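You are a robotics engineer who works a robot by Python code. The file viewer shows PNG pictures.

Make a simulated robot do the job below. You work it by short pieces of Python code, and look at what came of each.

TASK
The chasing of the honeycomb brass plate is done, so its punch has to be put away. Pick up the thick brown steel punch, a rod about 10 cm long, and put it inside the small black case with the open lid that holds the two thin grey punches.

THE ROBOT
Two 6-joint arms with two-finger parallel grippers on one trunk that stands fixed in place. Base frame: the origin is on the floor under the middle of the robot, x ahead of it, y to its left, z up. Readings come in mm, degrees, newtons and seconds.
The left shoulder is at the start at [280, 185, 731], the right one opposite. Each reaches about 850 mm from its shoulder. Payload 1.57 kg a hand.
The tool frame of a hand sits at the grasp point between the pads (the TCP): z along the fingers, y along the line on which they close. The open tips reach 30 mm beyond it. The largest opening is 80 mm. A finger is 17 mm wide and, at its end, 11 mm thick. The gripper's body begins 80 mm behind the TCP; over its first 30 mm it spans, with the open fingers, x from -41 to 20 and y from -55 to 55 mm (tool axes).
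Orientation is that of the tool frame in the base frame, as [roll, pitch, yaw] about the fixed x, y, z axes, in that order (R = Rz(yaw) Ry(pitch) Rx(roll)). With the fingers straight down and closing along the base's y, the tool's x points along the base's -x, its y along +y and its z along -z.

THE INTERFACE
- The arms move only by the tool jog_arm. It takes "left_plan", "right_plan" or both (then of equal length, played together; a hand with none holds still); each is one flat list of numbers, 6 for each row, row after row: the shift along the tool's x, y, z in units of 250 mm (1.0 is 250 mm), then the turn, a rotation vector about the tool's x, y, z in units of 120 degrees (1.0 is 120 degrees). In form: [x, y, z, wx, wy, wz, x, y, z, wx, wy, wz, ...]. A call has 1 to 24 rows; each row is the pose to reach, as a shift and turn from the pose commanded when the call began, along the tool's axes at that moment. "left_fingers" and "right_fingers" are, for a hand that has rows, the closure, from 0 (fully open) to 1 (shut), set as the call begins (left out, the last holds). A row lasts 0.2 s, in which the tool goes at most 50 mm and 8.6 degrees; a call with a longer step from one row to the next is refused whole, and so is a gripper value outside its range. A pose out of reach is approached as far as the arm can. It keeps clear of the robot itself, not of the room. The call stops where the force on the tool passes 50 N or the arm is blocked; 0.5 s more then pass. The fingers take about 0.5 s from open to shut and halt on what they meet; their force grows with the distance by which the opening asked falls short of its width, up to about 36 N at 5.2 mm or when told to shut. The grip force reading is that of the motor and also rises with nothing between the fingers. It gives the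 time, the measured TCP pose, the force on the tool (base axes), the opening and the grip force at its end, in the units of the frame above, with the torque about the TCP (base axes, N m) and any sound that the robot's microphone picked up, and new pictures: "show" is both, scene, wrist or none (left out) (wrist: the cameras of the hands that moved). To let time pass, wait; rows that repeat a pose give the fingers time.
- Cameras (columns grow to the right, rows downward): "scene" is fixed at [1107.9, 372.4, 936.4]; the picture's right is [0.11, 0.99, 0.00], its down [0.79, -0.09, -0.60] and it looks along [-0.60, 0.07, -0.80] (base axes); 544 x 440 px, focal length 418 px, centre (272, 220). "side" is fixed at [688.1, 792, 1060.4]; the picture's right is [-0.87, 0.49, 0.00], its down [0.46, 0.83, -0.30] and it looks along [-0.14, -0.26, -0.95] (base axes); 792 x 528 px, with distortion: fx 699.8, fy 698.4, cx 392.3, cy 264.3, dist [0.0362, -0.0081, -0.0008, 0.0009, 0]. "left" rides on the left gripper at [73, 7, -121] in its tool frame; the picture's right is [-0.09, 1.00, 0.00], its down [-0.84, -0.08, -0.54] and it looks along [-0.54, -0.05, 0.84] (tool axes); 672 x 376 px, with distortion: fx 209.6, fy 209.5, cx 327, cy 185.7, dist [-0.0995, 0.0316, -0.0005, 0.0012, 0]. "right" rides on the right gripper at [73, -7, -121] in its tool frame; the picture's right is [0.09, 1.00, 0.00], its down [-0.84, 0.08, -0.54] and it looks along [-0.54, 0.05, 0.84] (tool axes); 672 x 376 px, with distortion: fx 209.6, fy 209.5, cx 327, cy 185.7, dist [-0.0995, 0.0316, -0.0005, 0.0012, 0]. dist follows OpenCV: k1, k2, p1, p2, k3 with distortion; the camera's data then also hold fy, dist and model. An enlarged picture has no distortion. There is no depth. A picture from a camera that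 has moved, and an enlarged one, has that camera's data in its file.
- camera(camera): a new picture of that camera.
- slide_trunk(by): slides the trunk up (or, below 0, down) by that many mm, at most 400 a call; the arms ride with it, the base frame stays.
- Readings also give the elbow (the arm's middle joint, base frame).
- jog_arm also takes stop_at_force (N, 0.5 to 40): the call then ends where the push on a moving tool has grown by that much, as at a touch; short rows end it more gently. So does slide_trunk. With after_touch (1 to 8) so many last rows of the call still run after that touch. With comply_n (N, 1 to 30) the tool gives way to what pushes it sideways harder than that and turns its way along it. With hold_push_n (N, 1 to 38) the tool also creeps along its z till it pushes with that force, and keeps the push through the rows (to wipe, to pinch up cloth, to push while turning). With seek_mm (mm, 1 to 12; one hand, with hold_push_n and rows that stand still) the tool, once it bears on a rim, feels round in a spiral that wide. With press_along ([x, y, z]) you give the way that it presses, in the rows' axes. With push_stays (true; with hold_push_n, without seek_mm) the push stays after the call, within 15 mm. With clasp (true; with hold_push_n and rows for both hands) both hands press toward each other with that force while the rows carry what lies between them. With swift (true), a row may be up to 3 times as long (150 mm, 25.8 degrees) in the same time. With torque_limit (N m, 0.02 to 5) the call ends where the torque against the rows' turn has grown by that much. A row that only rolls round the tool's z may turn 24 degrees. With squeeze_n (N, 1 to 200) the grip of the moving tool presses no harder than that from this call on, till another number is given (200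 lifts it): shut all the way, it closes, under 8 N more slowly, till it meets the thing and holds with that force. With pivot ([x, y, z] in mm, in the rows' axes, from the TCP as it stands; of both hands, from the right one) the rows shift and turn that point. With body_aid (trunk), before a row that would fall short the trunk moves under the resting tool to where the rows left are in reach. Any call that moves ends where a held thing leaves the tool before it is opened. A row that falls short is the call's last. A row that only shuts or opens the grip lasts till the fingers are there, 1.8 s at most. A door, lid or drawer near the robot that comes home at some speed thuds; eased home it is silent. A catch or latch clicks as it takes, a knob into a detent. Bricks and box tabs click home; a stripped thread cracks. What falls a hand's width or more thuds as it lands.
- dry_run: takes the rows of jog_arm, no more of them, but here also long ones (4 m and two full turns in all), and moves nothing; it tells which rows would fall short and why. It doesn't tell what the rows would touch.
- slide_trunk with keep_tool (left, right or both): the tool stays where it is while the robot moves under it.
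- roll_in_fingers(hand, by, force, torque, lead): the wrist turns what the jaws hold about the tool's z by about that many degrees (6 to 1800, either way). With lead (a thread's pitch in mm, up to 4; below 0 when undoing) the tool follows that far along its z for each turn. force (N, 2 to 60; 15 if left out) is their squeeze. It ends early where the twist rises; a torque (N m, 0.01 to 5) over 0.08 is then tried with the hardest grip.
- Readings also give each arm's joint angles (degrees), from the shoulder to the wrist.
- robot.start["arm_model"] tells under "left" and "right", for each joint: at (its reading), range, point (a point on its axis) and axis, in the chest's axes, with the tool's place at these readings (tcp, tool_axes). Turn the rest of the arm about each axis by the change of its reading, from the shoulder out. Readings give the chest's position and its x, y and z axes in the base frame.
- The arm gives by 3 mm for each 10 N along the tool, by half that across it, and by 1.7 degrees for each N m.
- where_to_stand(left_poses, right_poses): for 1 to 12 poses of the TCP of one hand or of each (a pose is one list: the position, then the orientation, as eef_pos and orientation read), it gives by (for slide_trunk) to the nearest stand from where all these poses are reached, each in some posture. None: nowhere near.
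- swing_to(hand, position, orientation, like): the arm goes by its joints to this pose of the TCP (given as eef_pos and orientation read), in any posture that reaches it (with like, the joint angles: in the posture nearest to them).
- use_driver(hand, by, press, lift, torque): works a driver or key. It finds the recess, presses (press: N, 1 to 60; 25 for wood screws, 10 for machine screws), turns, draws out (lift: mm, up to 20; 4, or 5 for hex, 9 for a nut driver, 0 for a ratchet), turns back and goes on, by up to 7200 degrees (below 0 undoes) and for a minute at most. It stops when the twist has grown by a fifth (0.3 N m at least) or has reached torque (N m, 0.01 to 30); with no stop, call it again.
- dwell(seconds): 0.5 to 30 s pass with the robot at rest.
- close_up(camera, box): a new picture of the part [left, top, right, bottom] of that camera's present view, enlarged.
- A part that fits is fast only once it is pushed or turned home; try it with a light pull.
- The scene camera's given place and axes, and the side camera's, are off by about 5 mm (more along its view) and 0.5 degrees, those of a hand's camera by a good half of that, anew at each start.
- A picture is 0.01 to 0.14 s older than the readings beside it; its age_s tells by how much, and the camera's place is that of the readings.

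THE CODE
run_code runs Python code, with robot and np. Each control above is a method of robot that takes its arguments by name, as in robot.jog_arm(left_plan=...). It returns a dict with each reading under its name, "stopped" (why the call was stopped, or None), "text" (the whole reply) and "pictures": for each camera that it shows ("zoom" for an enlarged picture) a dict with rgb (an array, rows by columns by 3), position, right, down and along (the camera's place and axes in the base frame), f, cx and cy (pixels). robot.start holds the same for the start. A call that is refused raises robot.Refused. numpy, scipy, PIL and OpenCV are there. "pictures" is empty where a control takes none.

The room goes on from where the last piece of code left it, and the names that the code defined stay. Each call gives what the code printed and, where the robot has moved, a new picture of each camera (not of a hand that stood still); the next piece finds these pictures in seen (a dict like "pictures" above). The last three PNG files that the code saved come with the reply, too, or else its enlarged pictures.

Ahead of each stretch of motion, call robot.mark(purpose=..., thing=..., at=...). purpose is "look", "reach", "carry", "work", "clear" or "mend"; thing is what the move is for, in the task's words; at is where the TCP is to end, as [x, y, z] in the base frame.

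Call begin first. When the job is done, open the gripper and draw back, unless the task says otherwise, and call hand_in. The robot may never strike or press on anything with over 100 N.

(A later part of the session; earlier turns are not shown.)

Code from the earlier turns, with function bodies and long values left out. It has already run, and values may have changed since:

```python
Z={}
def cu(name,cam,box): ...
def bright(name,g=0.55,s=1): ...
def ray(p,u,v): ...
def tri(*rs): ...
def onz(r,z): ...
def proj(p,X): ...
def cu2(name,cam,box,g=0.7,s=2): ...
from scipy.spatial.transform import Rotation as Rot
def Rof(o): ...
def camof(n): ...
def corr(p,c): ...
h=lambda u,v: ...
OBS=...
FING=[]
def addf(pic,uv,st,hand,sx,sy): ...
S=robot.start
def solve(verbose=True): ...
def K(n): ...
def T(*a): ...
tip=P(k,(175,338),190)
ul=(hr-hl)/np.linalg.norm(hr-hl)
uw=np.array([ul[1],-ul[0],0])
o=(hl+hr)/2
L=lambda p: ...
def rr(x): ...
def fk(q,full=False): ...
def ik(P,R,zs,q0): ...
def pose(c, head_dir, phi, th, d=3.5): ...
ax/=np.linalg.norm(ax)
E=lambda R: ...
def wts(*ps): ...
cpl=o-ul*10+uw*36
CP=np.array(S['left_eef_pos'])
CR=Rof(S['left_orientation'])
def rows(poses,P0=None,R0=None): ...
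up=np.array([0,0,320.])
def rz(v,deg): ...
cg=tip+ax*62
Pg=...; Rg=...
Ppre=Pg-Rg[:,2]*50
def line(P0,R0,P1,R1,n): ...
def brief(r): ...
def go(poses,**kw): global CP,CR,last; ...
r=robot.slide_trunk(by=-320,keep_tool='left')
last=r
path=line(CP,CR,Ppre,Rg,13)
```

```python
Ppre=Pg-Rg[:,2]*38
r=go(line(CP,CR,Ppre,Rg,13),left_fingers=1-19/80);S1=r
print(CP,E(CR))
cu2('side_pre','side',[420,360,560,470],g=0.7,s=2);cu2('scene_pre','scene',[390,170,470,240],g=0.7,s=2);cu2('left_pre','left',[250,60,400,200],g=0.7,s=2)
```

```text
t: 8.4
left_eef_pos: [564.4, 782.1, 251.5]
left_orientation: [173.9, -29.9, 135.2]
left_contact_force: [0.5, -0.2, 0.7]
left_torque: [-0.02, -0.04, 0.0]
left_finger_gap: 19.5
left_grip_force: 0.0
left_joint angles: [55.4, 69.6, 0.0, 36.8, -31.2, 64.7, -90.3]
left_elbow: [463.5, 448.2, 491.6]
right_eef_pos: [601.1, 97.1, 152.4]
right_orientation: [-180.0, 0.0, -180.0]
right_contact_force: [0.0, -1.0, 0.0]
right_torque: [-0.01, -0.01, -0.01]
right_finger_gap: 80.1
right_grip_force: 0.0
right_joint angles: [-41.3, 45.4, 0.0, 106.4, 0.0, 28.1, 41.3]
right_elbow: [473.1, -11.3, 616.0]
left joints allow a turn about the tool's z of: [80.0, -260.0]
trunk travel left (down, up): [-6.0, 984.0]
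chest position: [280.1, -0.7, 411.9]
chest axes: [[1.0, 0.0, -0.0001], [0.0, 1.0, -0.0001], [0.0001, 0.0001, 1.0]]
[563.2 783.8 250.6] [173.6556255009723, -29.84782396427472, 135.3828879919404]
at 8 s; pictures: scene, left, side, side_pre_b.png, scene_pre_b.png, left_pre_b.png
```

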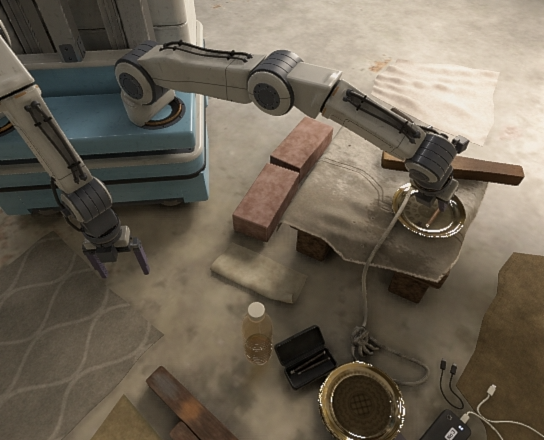

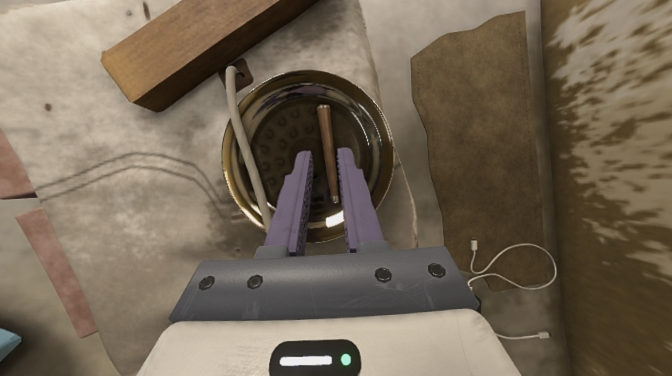

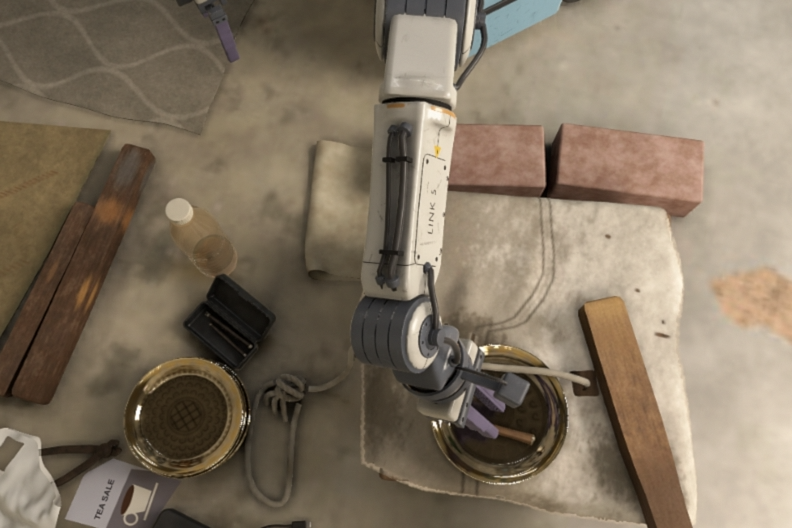

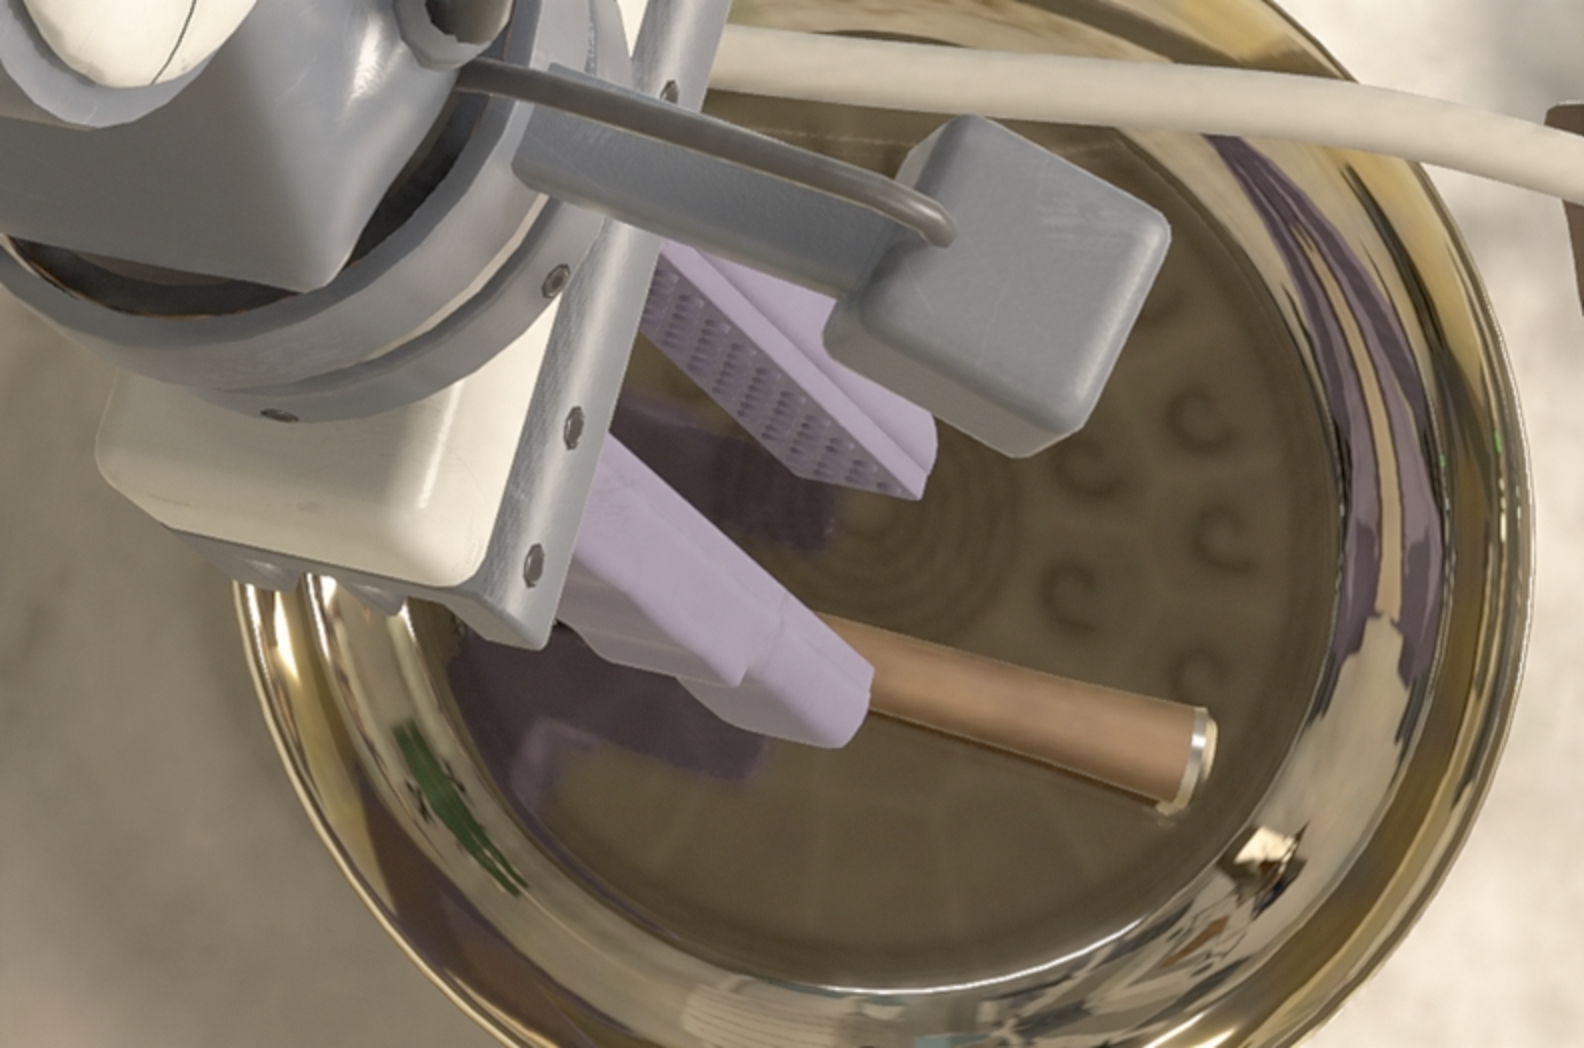

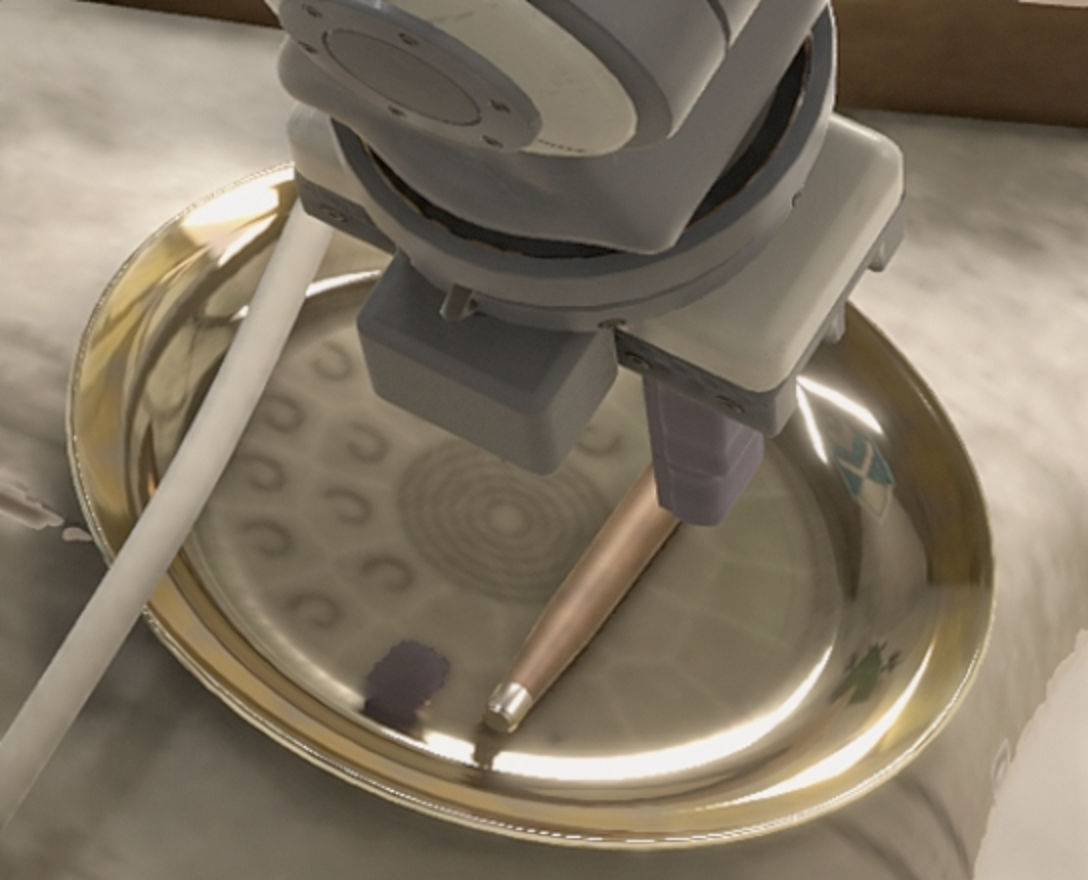

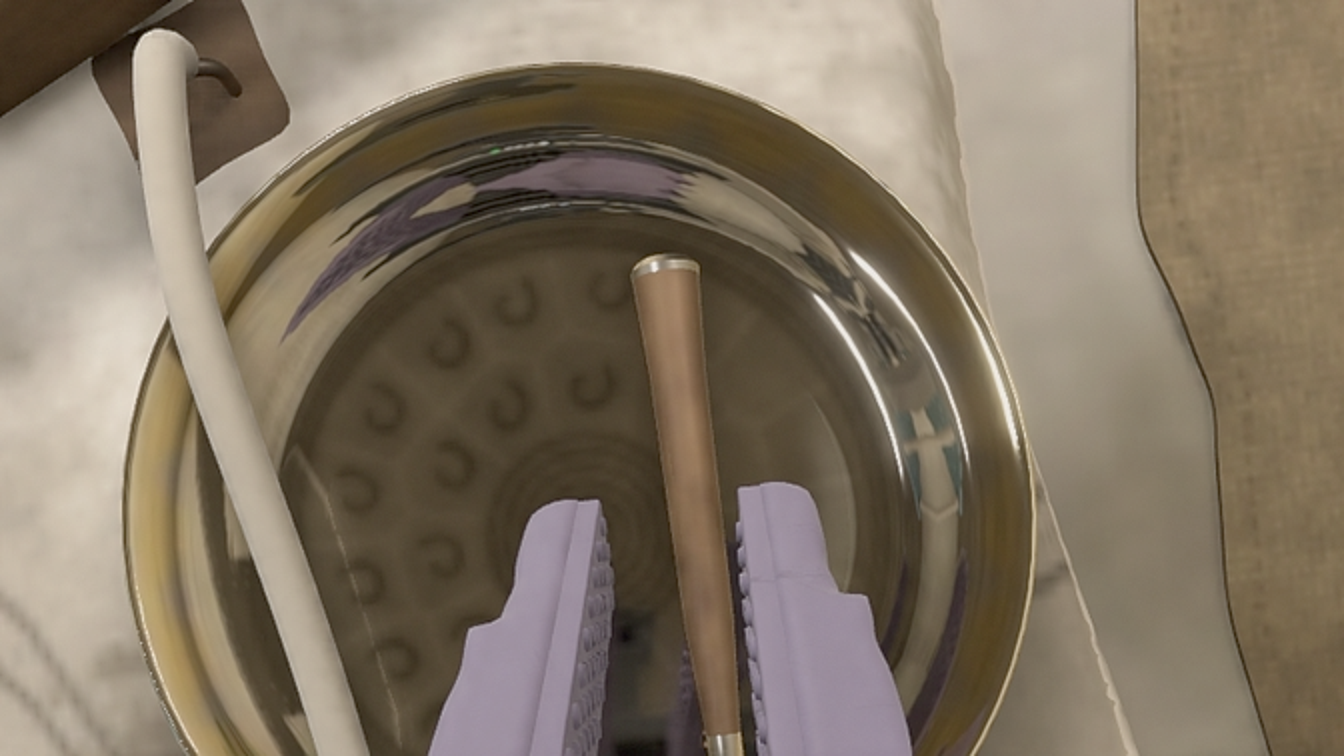

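```python
cu2('left_pre2','left',[270,95,380,215],g=0.7,s=2);cu2('side_rf','side',[180,0,290,75],g=0.7,s=1);cu2('scene_rf','scene',[80,225,160,290],g=0.7,s=2)
print(Z['left_pre2']['position'])
```

```text
[557.9 779.7 392.4]
at 8 s; pictures: left_pre2_b.png, side_rf_b.png, scene_rf_b.png
```

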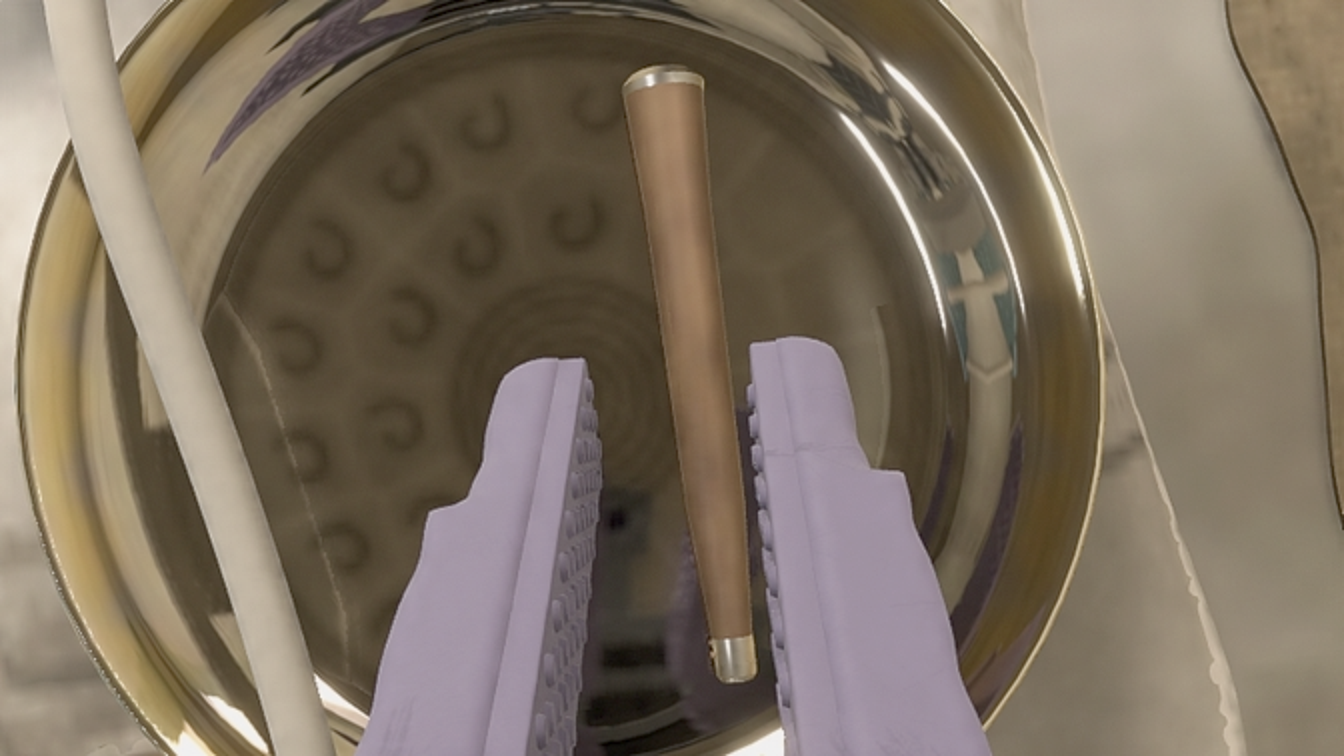

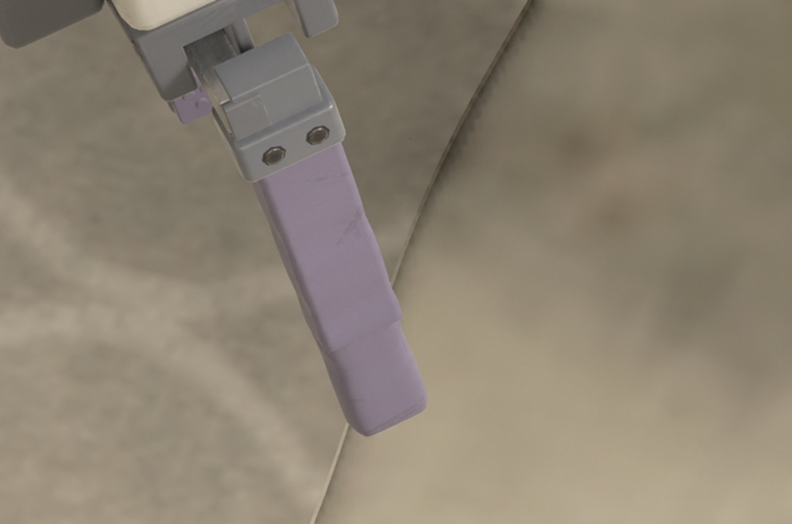

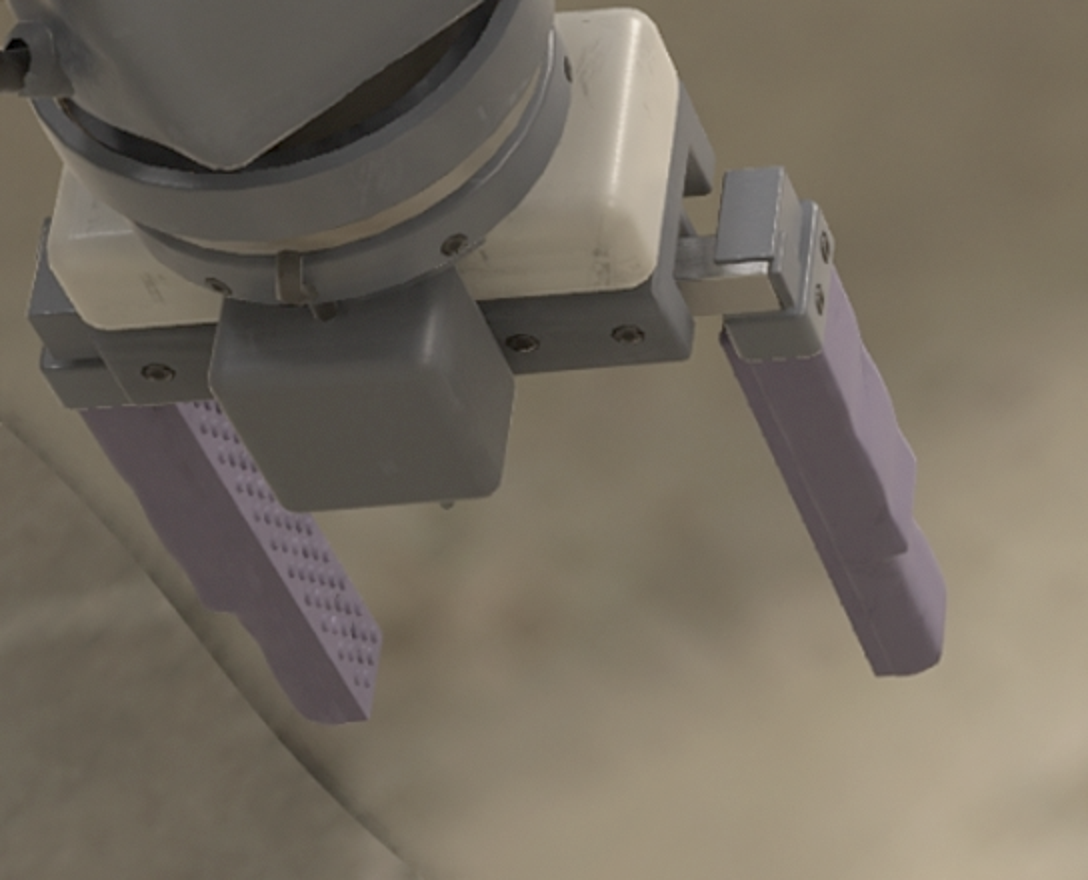

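```python
addf('left_pre2',h(583,359),S1,'left',1,-1);addf('left_pre2',h(750,343),S1,'left',1,1)
addf('side_pre',h(921,499),S1,'left',1,-1);addf('side_pre',h(798,476),S1,'left',-1,-1);addf('side_pre',h(874,669),S1,'left',1,1)
addf('scene_rf',h(368,719),S1,'right',-1,-1);addf('scene_rf',h(382,638),S1,'right',1,-1);addf('scene_rf',h(874,675),S1,'right',-1,1)
FING[:]=[f[:6]+(f[6]+0.8,) for f in FING]
OBS['tip']=[('side_punch',h(175,338)),('scene_pre',h(500,717)),('left_pre2',h(736,678))]
OBS['head']=[('side_punch',h(1404,681)),('scene_plate',(350,188)),('left_pre2',h(663,74))]
OBS['band']=[('side_punch',h(265,361.5)),('scene_pre',h(515,693)),('left_pre2',h(731,637))]
OBS['hband']=[('side_punch',h(1366.5,670.5)),('left_pre2',h(664,93))]
OBS['c1']=[('side_pre',h(1070,598)),('left_pre2',h(574,221))]
OBS['c2']=[('side_pre',h(1087,467)),('left_pre2',h(477,247))]
OBS['c3']=[('side_pre',h(1227,541)),('left_pre2',h(486,125))]
OBS['c4']=[('side_plate',(374,184)),('left_pre2',h(415,321)),('scene_pre',h(368,443))][:0]+[('side_plate',(414,207)),('left_pre2',h(415,321)),('scene_plate',(222,191))]
OBS['c5']=[('side_plate',(374,184)),('left_pre2',h(395,424)),('scene_pre',h(368,443))]
C,X=solve()
R1=Rof(S1['left_orientation']);P1=np.array(S1['left_eef_pos'])
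for n in ['tip','band','hband','head']: print(n,R1.T@(X[n]-P1))
```

```text
scene [-4.6  0.9  0.4  0.6 -0.  -0.5]
side [ 1.1  3.3  6.4 -0.5 -0.1  0.2]
left [ 1.1  0.4 -2.1  0.   0.3 -0.1]
right [-0.9  1.  -0.3 -0.3 -0.1  0.2]
8.140706540779108 30.007874239044874
tip [589.5 770.9 190.9] [0.5 0.5 1.7] [0.5, 0.4, 0.1]
head [522.9 837.6 193.5] [0.7 0.8 2.2] [0.1, 0.0, 0.0]
pc [542.1 789.6 186.1] [1.  0.8 2.2] [0.3, 0.4]
chisel [821.2 444.2  10.4] [1.1 0.9 3.3] [0.4, 0.4]
point [824.6 458.2   9.7] [1.  0.9 2.6] [0.1, 0.3, 0.2]
h1 [784.8 524.5  11.3] [1.  0.9 3.1] [0.0, 0.0]
h2 [798.  531.9  11.1] [0.9 0.8 2.4] [0.2, 0.3, 0.4, 0.1]
latchL [761.9 457.1  60.1] [0.9 0.8 2.3] [0.5, 0.6, 0.1]
latchR [755.5 473.5  60.1] [0.9 0.8 2.3] [0.3, 0.1, 0.1]
hole1 [551.4 617.8 180.1] [0.8 0.6 1.5] [0.2, 0.2, 0.1]
hole2 [540.5 664.5 175. ] [0.8 0.6 1.5] [0.4, 0.4, 0.0]
hole3 [609.7 624.2 167.4] [1.  0.8 2.2] [0.2, 0.2]
hole4 [291.  665.  172.1] [1.7 0.9 2.6] [0.0, 0.0]
hole5 [300.4 744.7 173. ] [1.7 0.9 2.6] [0.1, 0.1]
hole6 [296.3 794.7 173.5] [1.8 1.  2.7] [0.0, 0.0]
cap [767.4 377.5 226.6] [0.9 0.8 1.8] [0.4, 0.4, 0.1]
stack [905.1 575.3  35.6] [0.9 1.1 2.6] [1.5, 1.8, 0.5]
band [584.7 775.5 191. ] [0.5 0.5 1.7] [0.2, 0.1, 0.0]
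hband [524.7 835.6 193.1] [0.9 1.1 4.4] [0.0, 0.0]
c1 [524.7 812.7 185.6] [1.3 1.1 7.4] [0.8, 0.2]
c2 [515.2 799.7 187.2] [ 2.3  1.  11.1] [0.1, 0.0]
c3 [503.8 816.4 183.1] [1.7 1.  6.5] [0.1, 0.0]
c4 [514.  784.3 186.1] [0.8 0.6 2.3] [1.1, 0.5, 1.2]
c5 [522.  769.6 186.7] [0.6 0.5 2. ] [0.6, 0.1, 0.6]
{'Fscene_fl': [0.9, 1.6, 0.3], 'Fscene_fr': [0.1, 0.7, 0.5], 'Fside_f': [0.6, 0.7, 1.0], 'Fleft_f': [0.3, 0.1, 0.5, 0.3], 'Fleft_pre2': [0.5, 0.8], 'Fside_pre': [0.6, 0.3, 0.6], 'Fscene_rf': [0.6, 0.6, 0.5]}
tip [-52.5   5.4  40.5]
band [-46.6   5.   43.7]
hband [28.   1.  84.1]
head [30.6  1.1 85.1]
at 8 s; pictures: none, as the robot has not moved
```

```python
tip,head=X['tip'],X['head'];ax=head-tip;ax[2]=0;ax/=np.linalg.norm(ax)
CP,CR=P1.copy(),R1.copy()
cg=tip+ax*62;cg[2]=192.1
Pg=cg-CR[:,2]*30;print(Pg)
ez=np.array([0,0,1.])
A=Pg+ez*4
path=[(CP+(A-CP)*t,CR) for t in np.linspace(0,1,8)[1:]]+[(Pg+ez*z,CR) for z in (2.2,1.2,0.4,-0.4,-1.2,-2.0)]
print(robot.dry_run(left_plan=rows(path))['text'])
robot.mark(purpose='reach',thing='thick brown steel punch',at=[float(v) for v in Pg])
r=go(path,stop_at_force=2.5);S2=r
cu2('side_g','side',[440,380,550,465],g=0.7,s=1);cu2('scene_g','scene',[400,180,470,240],g=0.7,s=2);cu2('left_g','left',[270,85,380,235],g=0.7,s=2)
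```

```text
[554. 802. 218.]
every row is in reach
t: 11.5
left_eef_pos: [553.7, 804.4, 217.1]
left_orientation: [173.8, -30.0, 135.4]
left_contact_force: [0.3, 0.7, 1.9]
left_torque: [0.03, 0.02, 0.02]
left_finger_gap: 19.5
left_grip_force: 0.0
left_joint angles: [57.3, 79.1, 0.0, 23.3, -30.1, 67.2, -94.2]
left_elbow: [456.6, 462.1, 436.8]
right_eef_pos: [601.1, 97.0, 152.3]
right_orientation: [-180.0, 0.0, -180.0]
right_contact_force: [-0.3, 0.6, -0.1]
right_torque: [0.02, -0.01, -0.01]
right_finger_gap: 80.1
right_grip_force: 0.0
right_joint angles: [-41.3, 45.4, 0.0, 106.4, 0.0, 28.1, 41.3]
right_elbow: [473.1, -11.3, 616.0]
left joints allow a turn about the tool's z of: [80.0, -270.0]
trunk travel left (down, up): [-7.0, 983.0]
chest position: [280.1, -0.7, 411.9]
chest axes: [[1.0, 0.0, -0.0001], [0.0, 1.0, -0.0001], [0.0001, 0.0001, 1.0]]
stopped in row 13 (left hand): the force on the tool changed by as much as was asked; the commanded pose now lies on the row's line, as far along as the tool got
at 11 s; pictures: scene, left, side, side_g_b.png, scene_g_b.png, left_g_b.png
```

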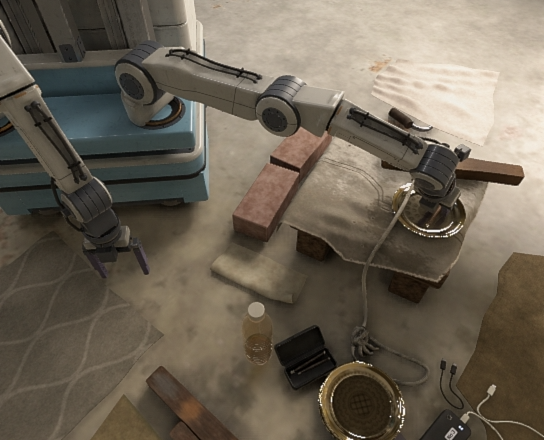

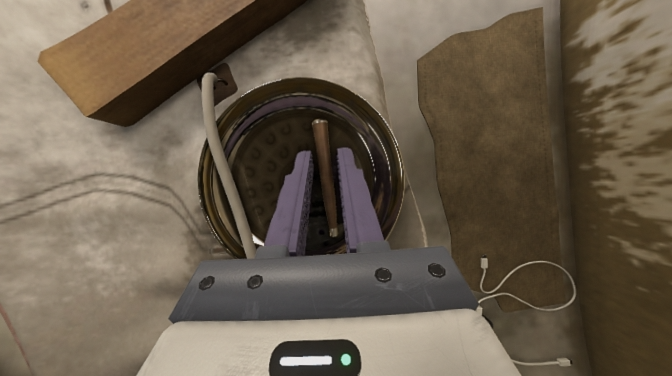

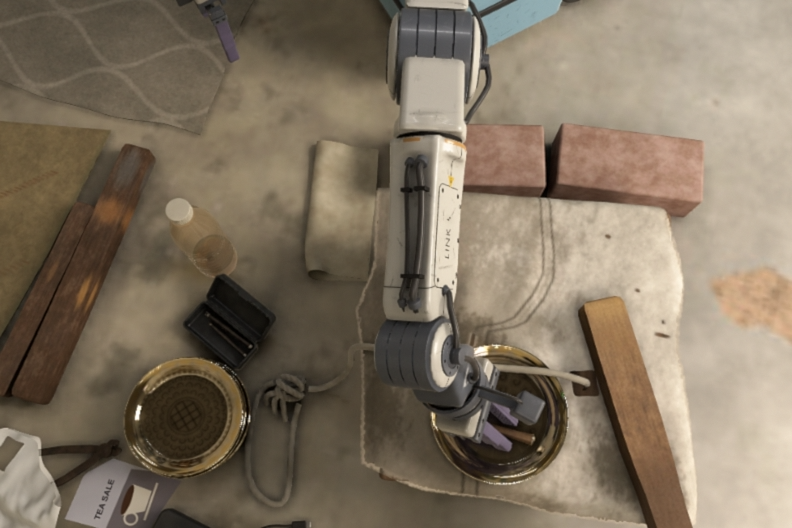

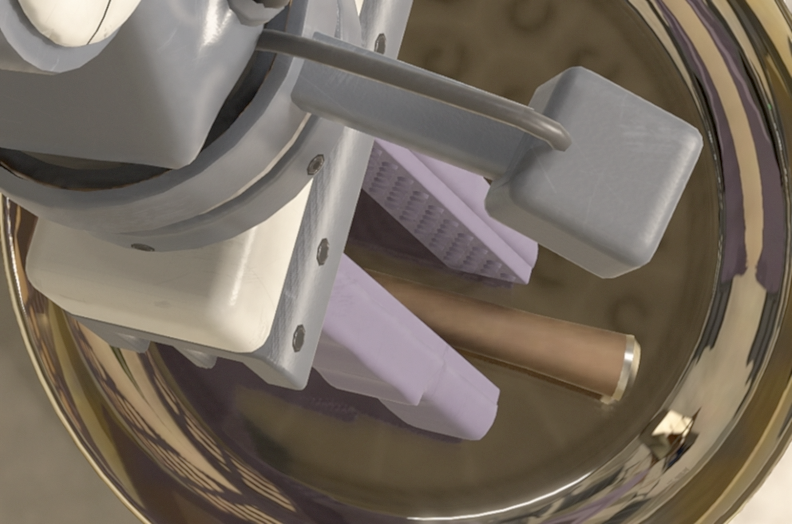

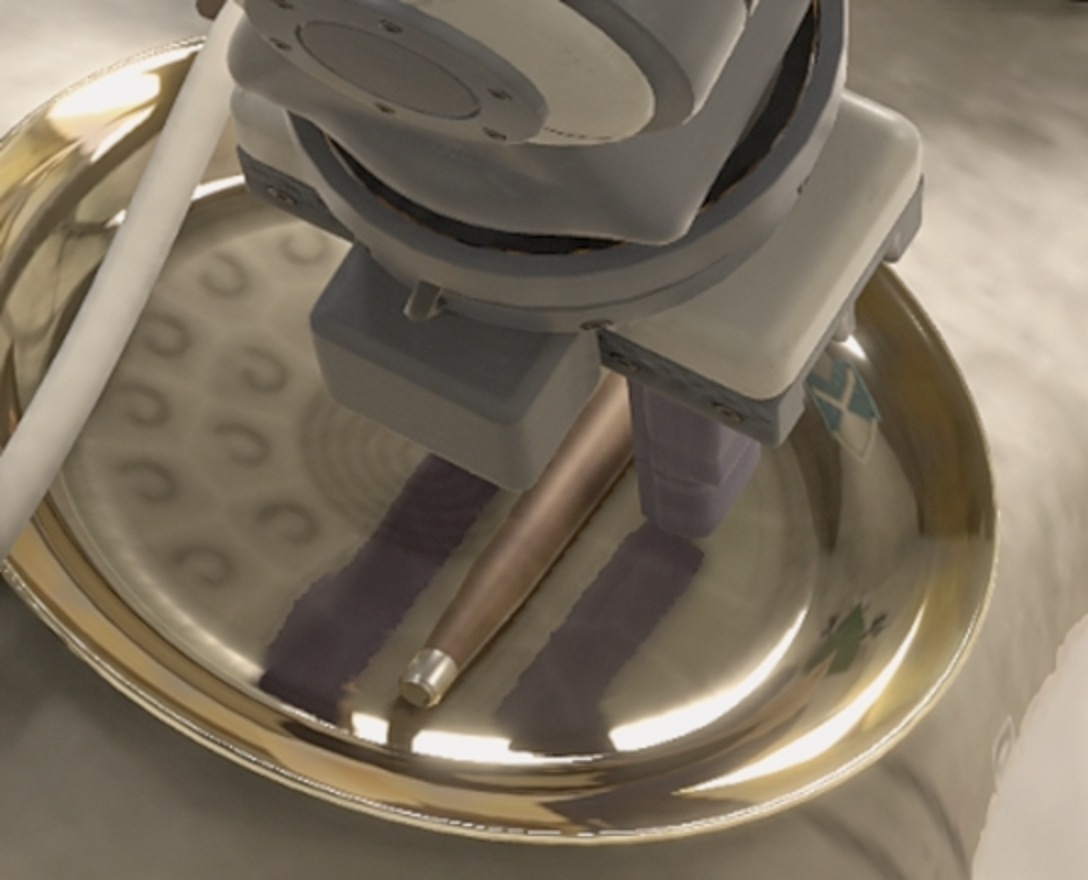

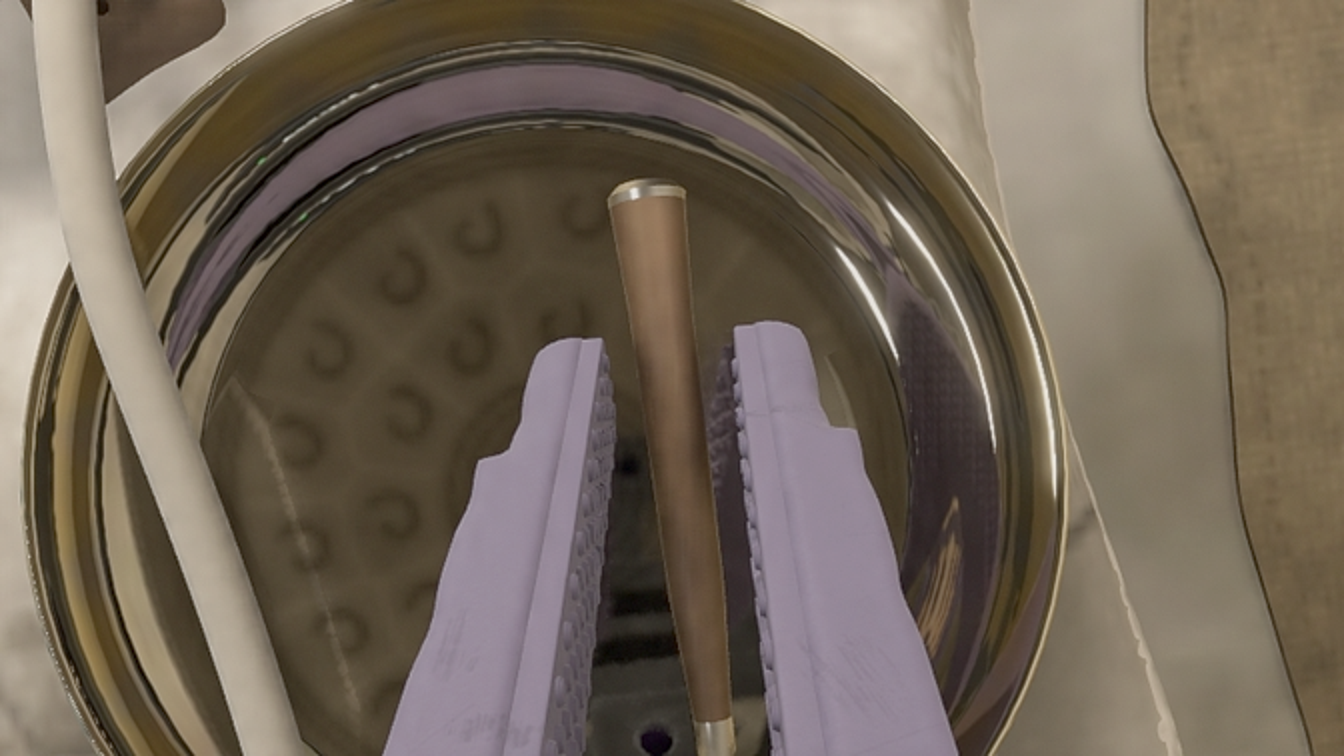

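```python
r=go([(CP,CR)],left_fingers=1.0,squeeze_n=16);S3=r
cu2('scene_g2','scene',[400,180,470,240],g=0.7,s=2);cu2('left_g2','left',[270,95,380,250],g=0.7,s=2)
```

```text
t: 12.2
left_eef_pos: [554.0, 802.5, 217.3]
left_orientation: [173.8, -30.0, 135.4]
left_contact_force: [-0.6, -0.1, 0.4]
left_mean force: [-0.26, -0.06, 0.83]
left_torque: [0.0, 0.01, 0.02]
left_finger_gap: 10.3
left_grip_force: 10.6
left_joint angles: [57.2, 79.7, 0.0, 22.0, -30.0, 67.9, -94.5]
left_elbow: [464.5, 460.8, 433.0]
right_eef_pos: [601.1, 97.1, 152.4]
right_orientation: [-180.0, 0.0, -180.0]
right_contact_force: [0.4, 0.7, 0.3]
right_mean force: [-0.36, -0.23, 0.1]
right_torque: [0.01, 0.02, 0.01]
right_finger_gap: 80.1
right_grip_force: 0.0
right_joint angles: [-41.3, 45.4, 0.0, 106.4, 0.0, 28.1, 41.3]
right_elbow: [473.1, -11.3, 616.0]
left joints allow a turn about the tool's z of: [80.0, -270.0]
trunk travel left (down, up): [-7.0, 983.0]
chest position: [280.1, -0.7, 411.9]
chest axes: [[1.0, 0.0, -0.0001], [0.0, 1.0, -0.0001], [0.0001, 0.0001, 1.0]]
at 12 s; pictures: scene, left, side, scene_g2_b.png, left_g2_b.png
```

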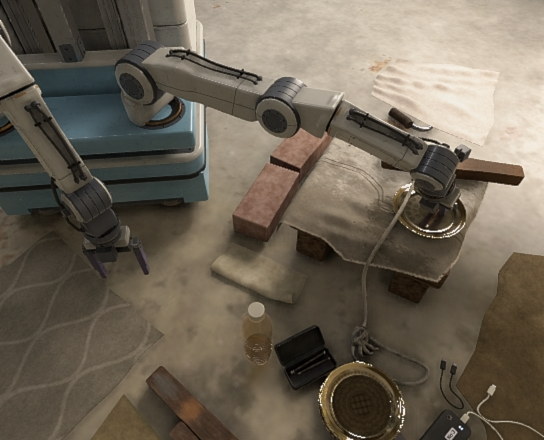

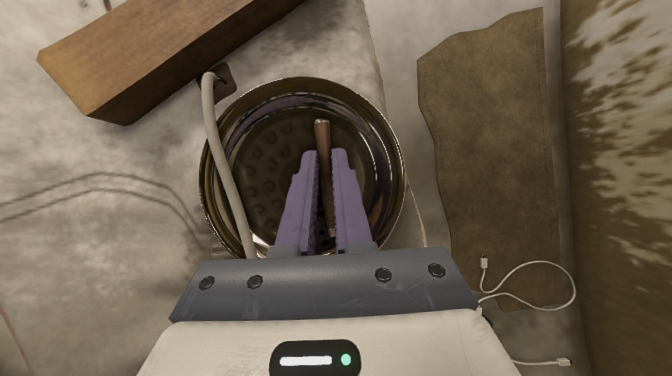

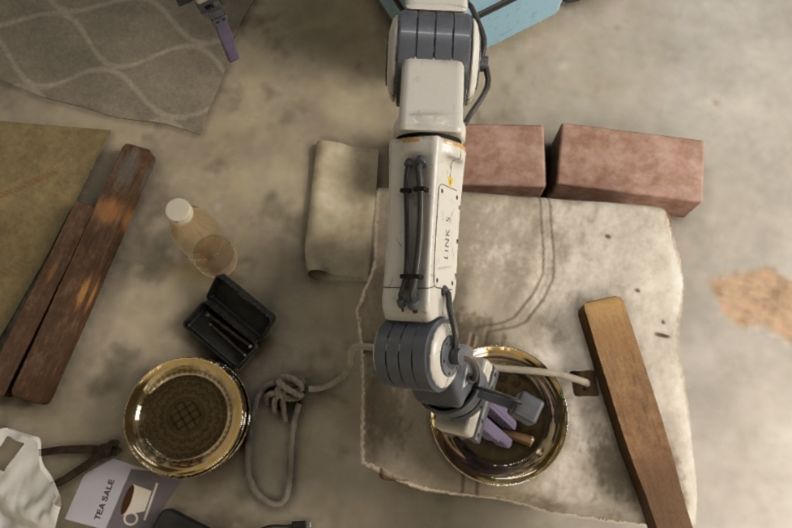

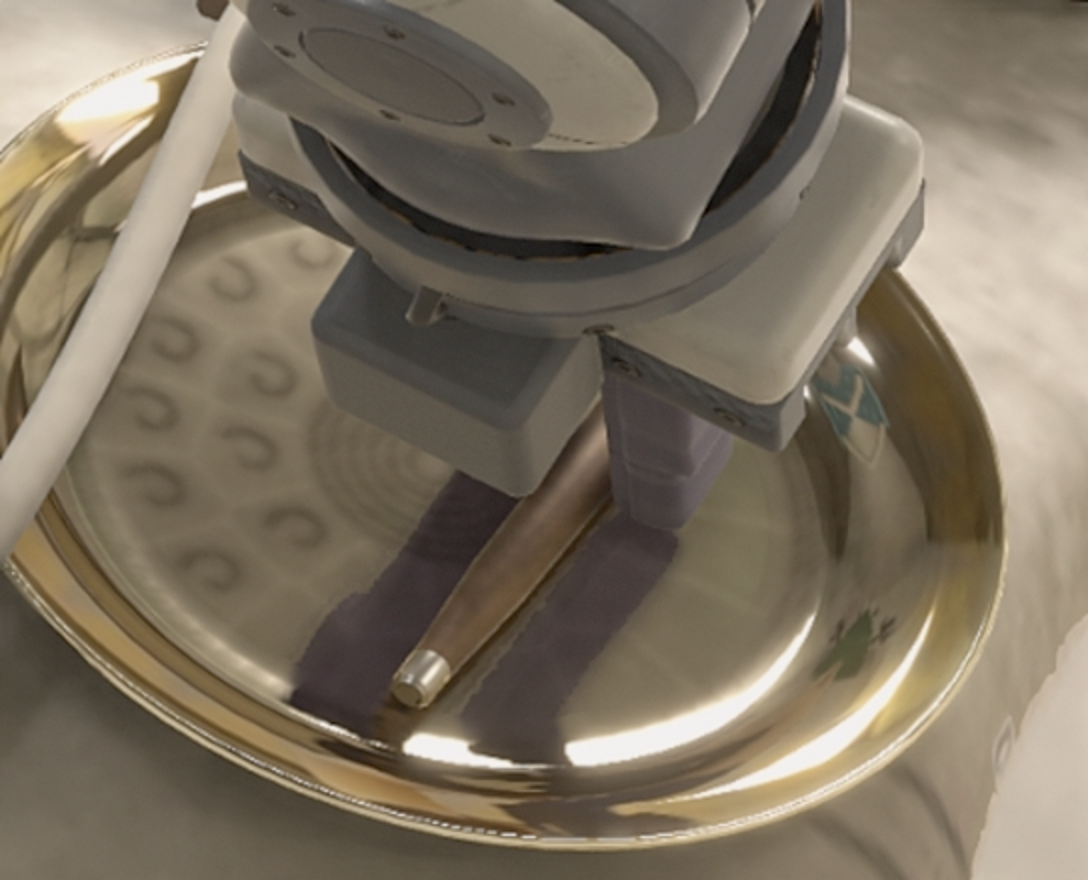

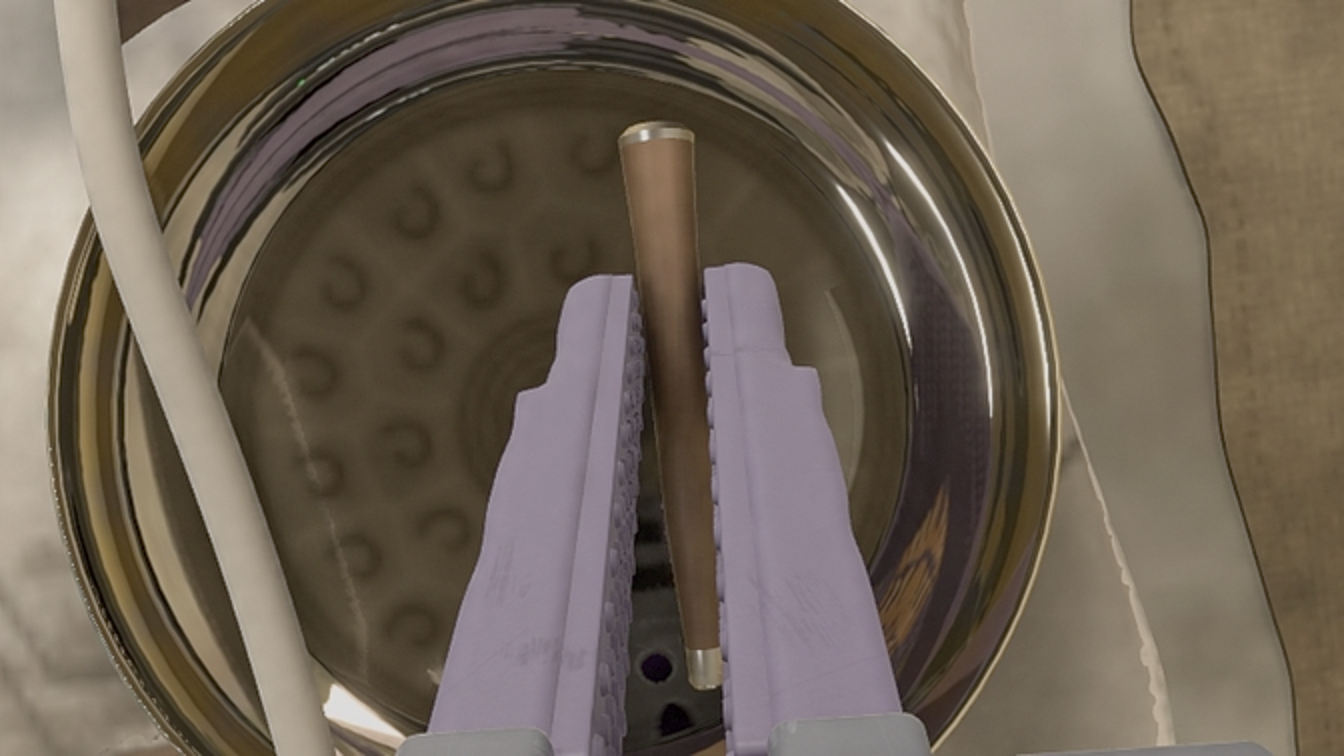

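```python
P3=np.array(S3['left_eef_pos']);R3=Rof(S3['left_orientation'])
tp,e=T(('left_g2',h(706,686)),('scene_g2',h(407,693)));print(tp,e)
hd=onz(ray(K('left_g2'),*h(656,130)),193.5);print(hd,np.linalg.norm(hd-tp))
tipT,headT=R3.T@(tp-P3),R3.T@(hd-P3);print(tipT,headT)
# case frame again with the refined cameras
def caseframe(z=21):
    k=K('side_case2');k2=K('scene_case2');Pz=lambda k,uv:onz(ray(k,*h(*uv)),z)
    f=[Pz(k,(350,455)),Pz(k,(915,932))];b=[Pz(k,(605,175)),Pz(k,(1160,635))];f2=[Pz(k2,(440,716)),Pz(k2,(800,512))]
    u=(f[1]-f[0])+(b[1]-b[0])+(f2[1]-f2[0]);u/=np.linalg.norm(u);w=np.array([u[1],-u[0],0])
    l=[Pz(k,(345,378)),Pz(k,(520,185)),Pz(k2,(192,535)),Pz(k2,(300,742))];r_=[Pz(k,(995,922)),Pz(k,(1168,720)),Pz(k2,(805,210)),Pz(k2,(925,415))]
    s0=(np.mean(l,0)+np.mean(r_,0))@u/2;w0=np.mean(f+f2,0)@w-47
    oo=u*s0+w*w0
    print('ends',np.array([(p-oo)@u for p in l+r_]),'front',np.array([(p-oo)@w for p in f+f2]))
    return oo,u,w
o,ul,uw=caseframe();print(o,ul*100)
L=lambda p:np.array([(p-o)@ul,(p-o)@uw,p[2]])
W=lambda s,w,z:o+ul*s+uw*w+ez*z
for n in ['chisel','point','h1','h2','cap']: print(n,L(X[n]))
def place_pose(s,w,z,th,pitch):
    # punch middle at (s,w,z); head toward -ul, head down by pitch; closing axis rolled by th
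    aT=(headT-tipT)/np.linalg.norm(headT-tipT);yT=np.array([0,1.,0]);yT-=aT*(yT@aT);yT/=np.linalg.norm(yT)
    a=-ul*np.cos(np.radians(pitch))-ez*np.sin(np.radians(pitch))
    upv=ez-a*(ez@a);upv/=np.linalg.norm(upv)
    y=-(uw*np.cos(np.radians(th))+upv*np.sin(np.radians(th)))
    R=np.array([a,y,np.cross(a,y)]).T@np.array([aT,yT,np.cross(aT,yT)])
    return W(s,w,z)-R@((tipT+headT)/2),R
for th in (13,15,17):
  for pitch in (0,4,8,12):
    Pp,Rp=place_pose(0,36,23,th,pitch)
    q,e=ik(Pp,Rp,411.9,[41,90,0,40,30,60,50]);pts=fk(q,True)[2]
    print(th,pitch,Pp,np.array(E(Rp)),q,round(e,1),np.linalg.norm(pts[5]-pts[1]).round(1),'cam',L(Pp+Rp@[73,7,-121]))
```

```text
[589.8 770.2 190.1] [0.7, 0.7]
[526.  839.4 193.5] 94.15357215773287
[-55.3   2.2  -0.3] [27.8  1.9 44. ]
ends [-53.5 -53.4 -52.7 -53.4  53.5  53.4  53.6  52.5] front [47.2 47.3 46.9 46.7]
[792.9 478.7   0. ] [-37.7  92.6   0. ]
chisel [-42.7  13.2  10.4]
point [-30.9  21.6   9.7]
h1 [45.5  9.7 11.3]
h2 [47.3 24.7 11.1]
cap [-84.2 -61.8 226.6]
13 0 [823.4 489.1  48.5] [-165.3  -27.2  -74.9] [39.8 99.6  0.  13.1 33.2 67.9 56. ] 0.8 624.2 cam [ -9.4  -6.4 184.5]
13 4 [824.1 487.5  48.4] [-165.9  -23.3  -74.7] [38.3 92.3  0.  27.6 31.3 59.4 53.8] 0.0 619.2 cam [-20.6  -6.4 183.4]
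13 8 [824.8 485.8  48. ] [-166.4  -19.3  -74.5] [36.9 88.8  0.  34.2 28.3 54.1 54.7] 0.0 613.6 cam [-31.8  -6.4 181.6]
13 12 [825.4 484.2  47.6] [-166.9  -15.3  -74.3] [35.3 86.4  0.  38.7 24.6 49.9 56.9] 0.0 608.7 cam [-42.8  -6.4 179. ]
15 0 [822.6 488.8  48.4] [-163.1  -27.   -75.9] [40.  92.9  0.  28.1 36.7 60.  49.1] 0.0 618.9 cam [ -9.4 -12.  182.9]
15 4 [823.3 487.1  48.2] [-163.7  -23.   -75.6] [38.6 89.1  0.  35.2 34.2 54.4 49.2] 0.0 612.7 cam [-20.5 -12.  181.8]
15 8 [823.9 485.5  47.9] [-164.3  -19.   -75.4] [37.1 86.4  0.  40.1 31.  49.8 50.6] 0.0 607.0 cam [-31.5 -12.  180. ]
15 12 [824.6 483.9  47.5] [-164.8  -15.1  -75.3] [35.5 84.4  0.  43.8 27.2 45.8 53.1] 0.0 602.0 cam [-42.4 -12.  177.4]
17 0 [821.8 488.5  48.2] [-160.9  -26.7  -76.9] [40.2 89.9  0.  35.3 39.7 55.5 44.1] 0.0 612.6 cam [ -9.4 -17.6 181.1]
17 4 [822.5 486.8  48. ] [-161.6  -22.7  -76.6] [38.8 86.9  0.  40.6 37.1 50.6 44.7] 0.0 606.3 cam [-20.4 -17.6 180.1]
17 8 [823.1 485.2  47.7] [-162.2  -18.8  -76.4] [37.3 84.6  0.  44.7 34.  46.2 46.4] 0.0 600.6 cam [-31.3 -17.6 178.3]
17 12 [823.8 483.6  47.3] [-162.8  -14.8  -76.2] [35.8 82.8  0.  48.  30.1 42.2 49. ] 0.0 595.6 cam [-42.1 -17.6 175.7]
at 12 s; pictures: none, as the robot has not moved
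```

```python
Pp,Rp=place_pose(0,36,24,15,4)
CP,CR=P3.copy(),R3.copy()
robot.mark(purpose='carry',thing='thick brown steel punch',at=[float(v) for v in Pp])
path=[(P3+np.array(d),R3) for d in [(0,-.5,4),(1,-3,16),(4,-9,33),(8,-15,45)]]
r=go(path);S4=r
cu2('left_l','left',[270,95,380,250],g=0.7,s=2);cu2('scene_l','scene',[395,165,475,240],g=0.7,s=1)
ks=corr(S['pictures']['side'],C['side'])
print([onz(ray(ks,*uv),170) for uv in [(378,190),(358,310),(362,465)]])
```

```text
t: 13.6
left_eef_pos: [562.7, 788.6, 261.4]
left_orientation: [174.0, -29.9, 135.2]
left_contact_force: [0.6, 0.2, -0.7]
left_torque: [0.01, 0.01, -0.04]
left_finger_gap: 9.9
left_grip_force: 20.4
left_joint angles: [55.8, 71.0, 0.0, 31.7, -30.4, 67.7, -92.7]
left_elbow: [458.8, 451.6, 483.7]
right_eef_pos: [601.1, 97.1, 152.3]
right_orientation: [-180.0, 0.0, -179.9]
right_contact_force: [1.1, -0.1, -0.2]
right_torque: [0.03, -0.01, 0.01]
right_finger_gap: 80.1
right_grip_force: 0.0
right_joint angles: [-41.3, 45.4, 0.0, 106.4, 0.0, 28.1, 41.3]
right_elbow: [473.1, -11.3, 616.0]
left joints allow a turn about the tool's z of: [80.0, -260.0]
trunk travel left (down, up): [-7.0, 983.0]
chest position: [280.1, -0.7, 411.9]
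chest axes: [[1.0, 0.0, -0.0001], [0.0, 1.0, -0.0001], [0.0001, 0.0001, 1.0]]
[array([524.1, 456.4, 170. ]), array([627.7, 590.5, 170. ]), array([715.3, 762.4, 170. ])]
at 14 s; pictures: scene, left, side, left_l_b.png, scene_l_b.png
```

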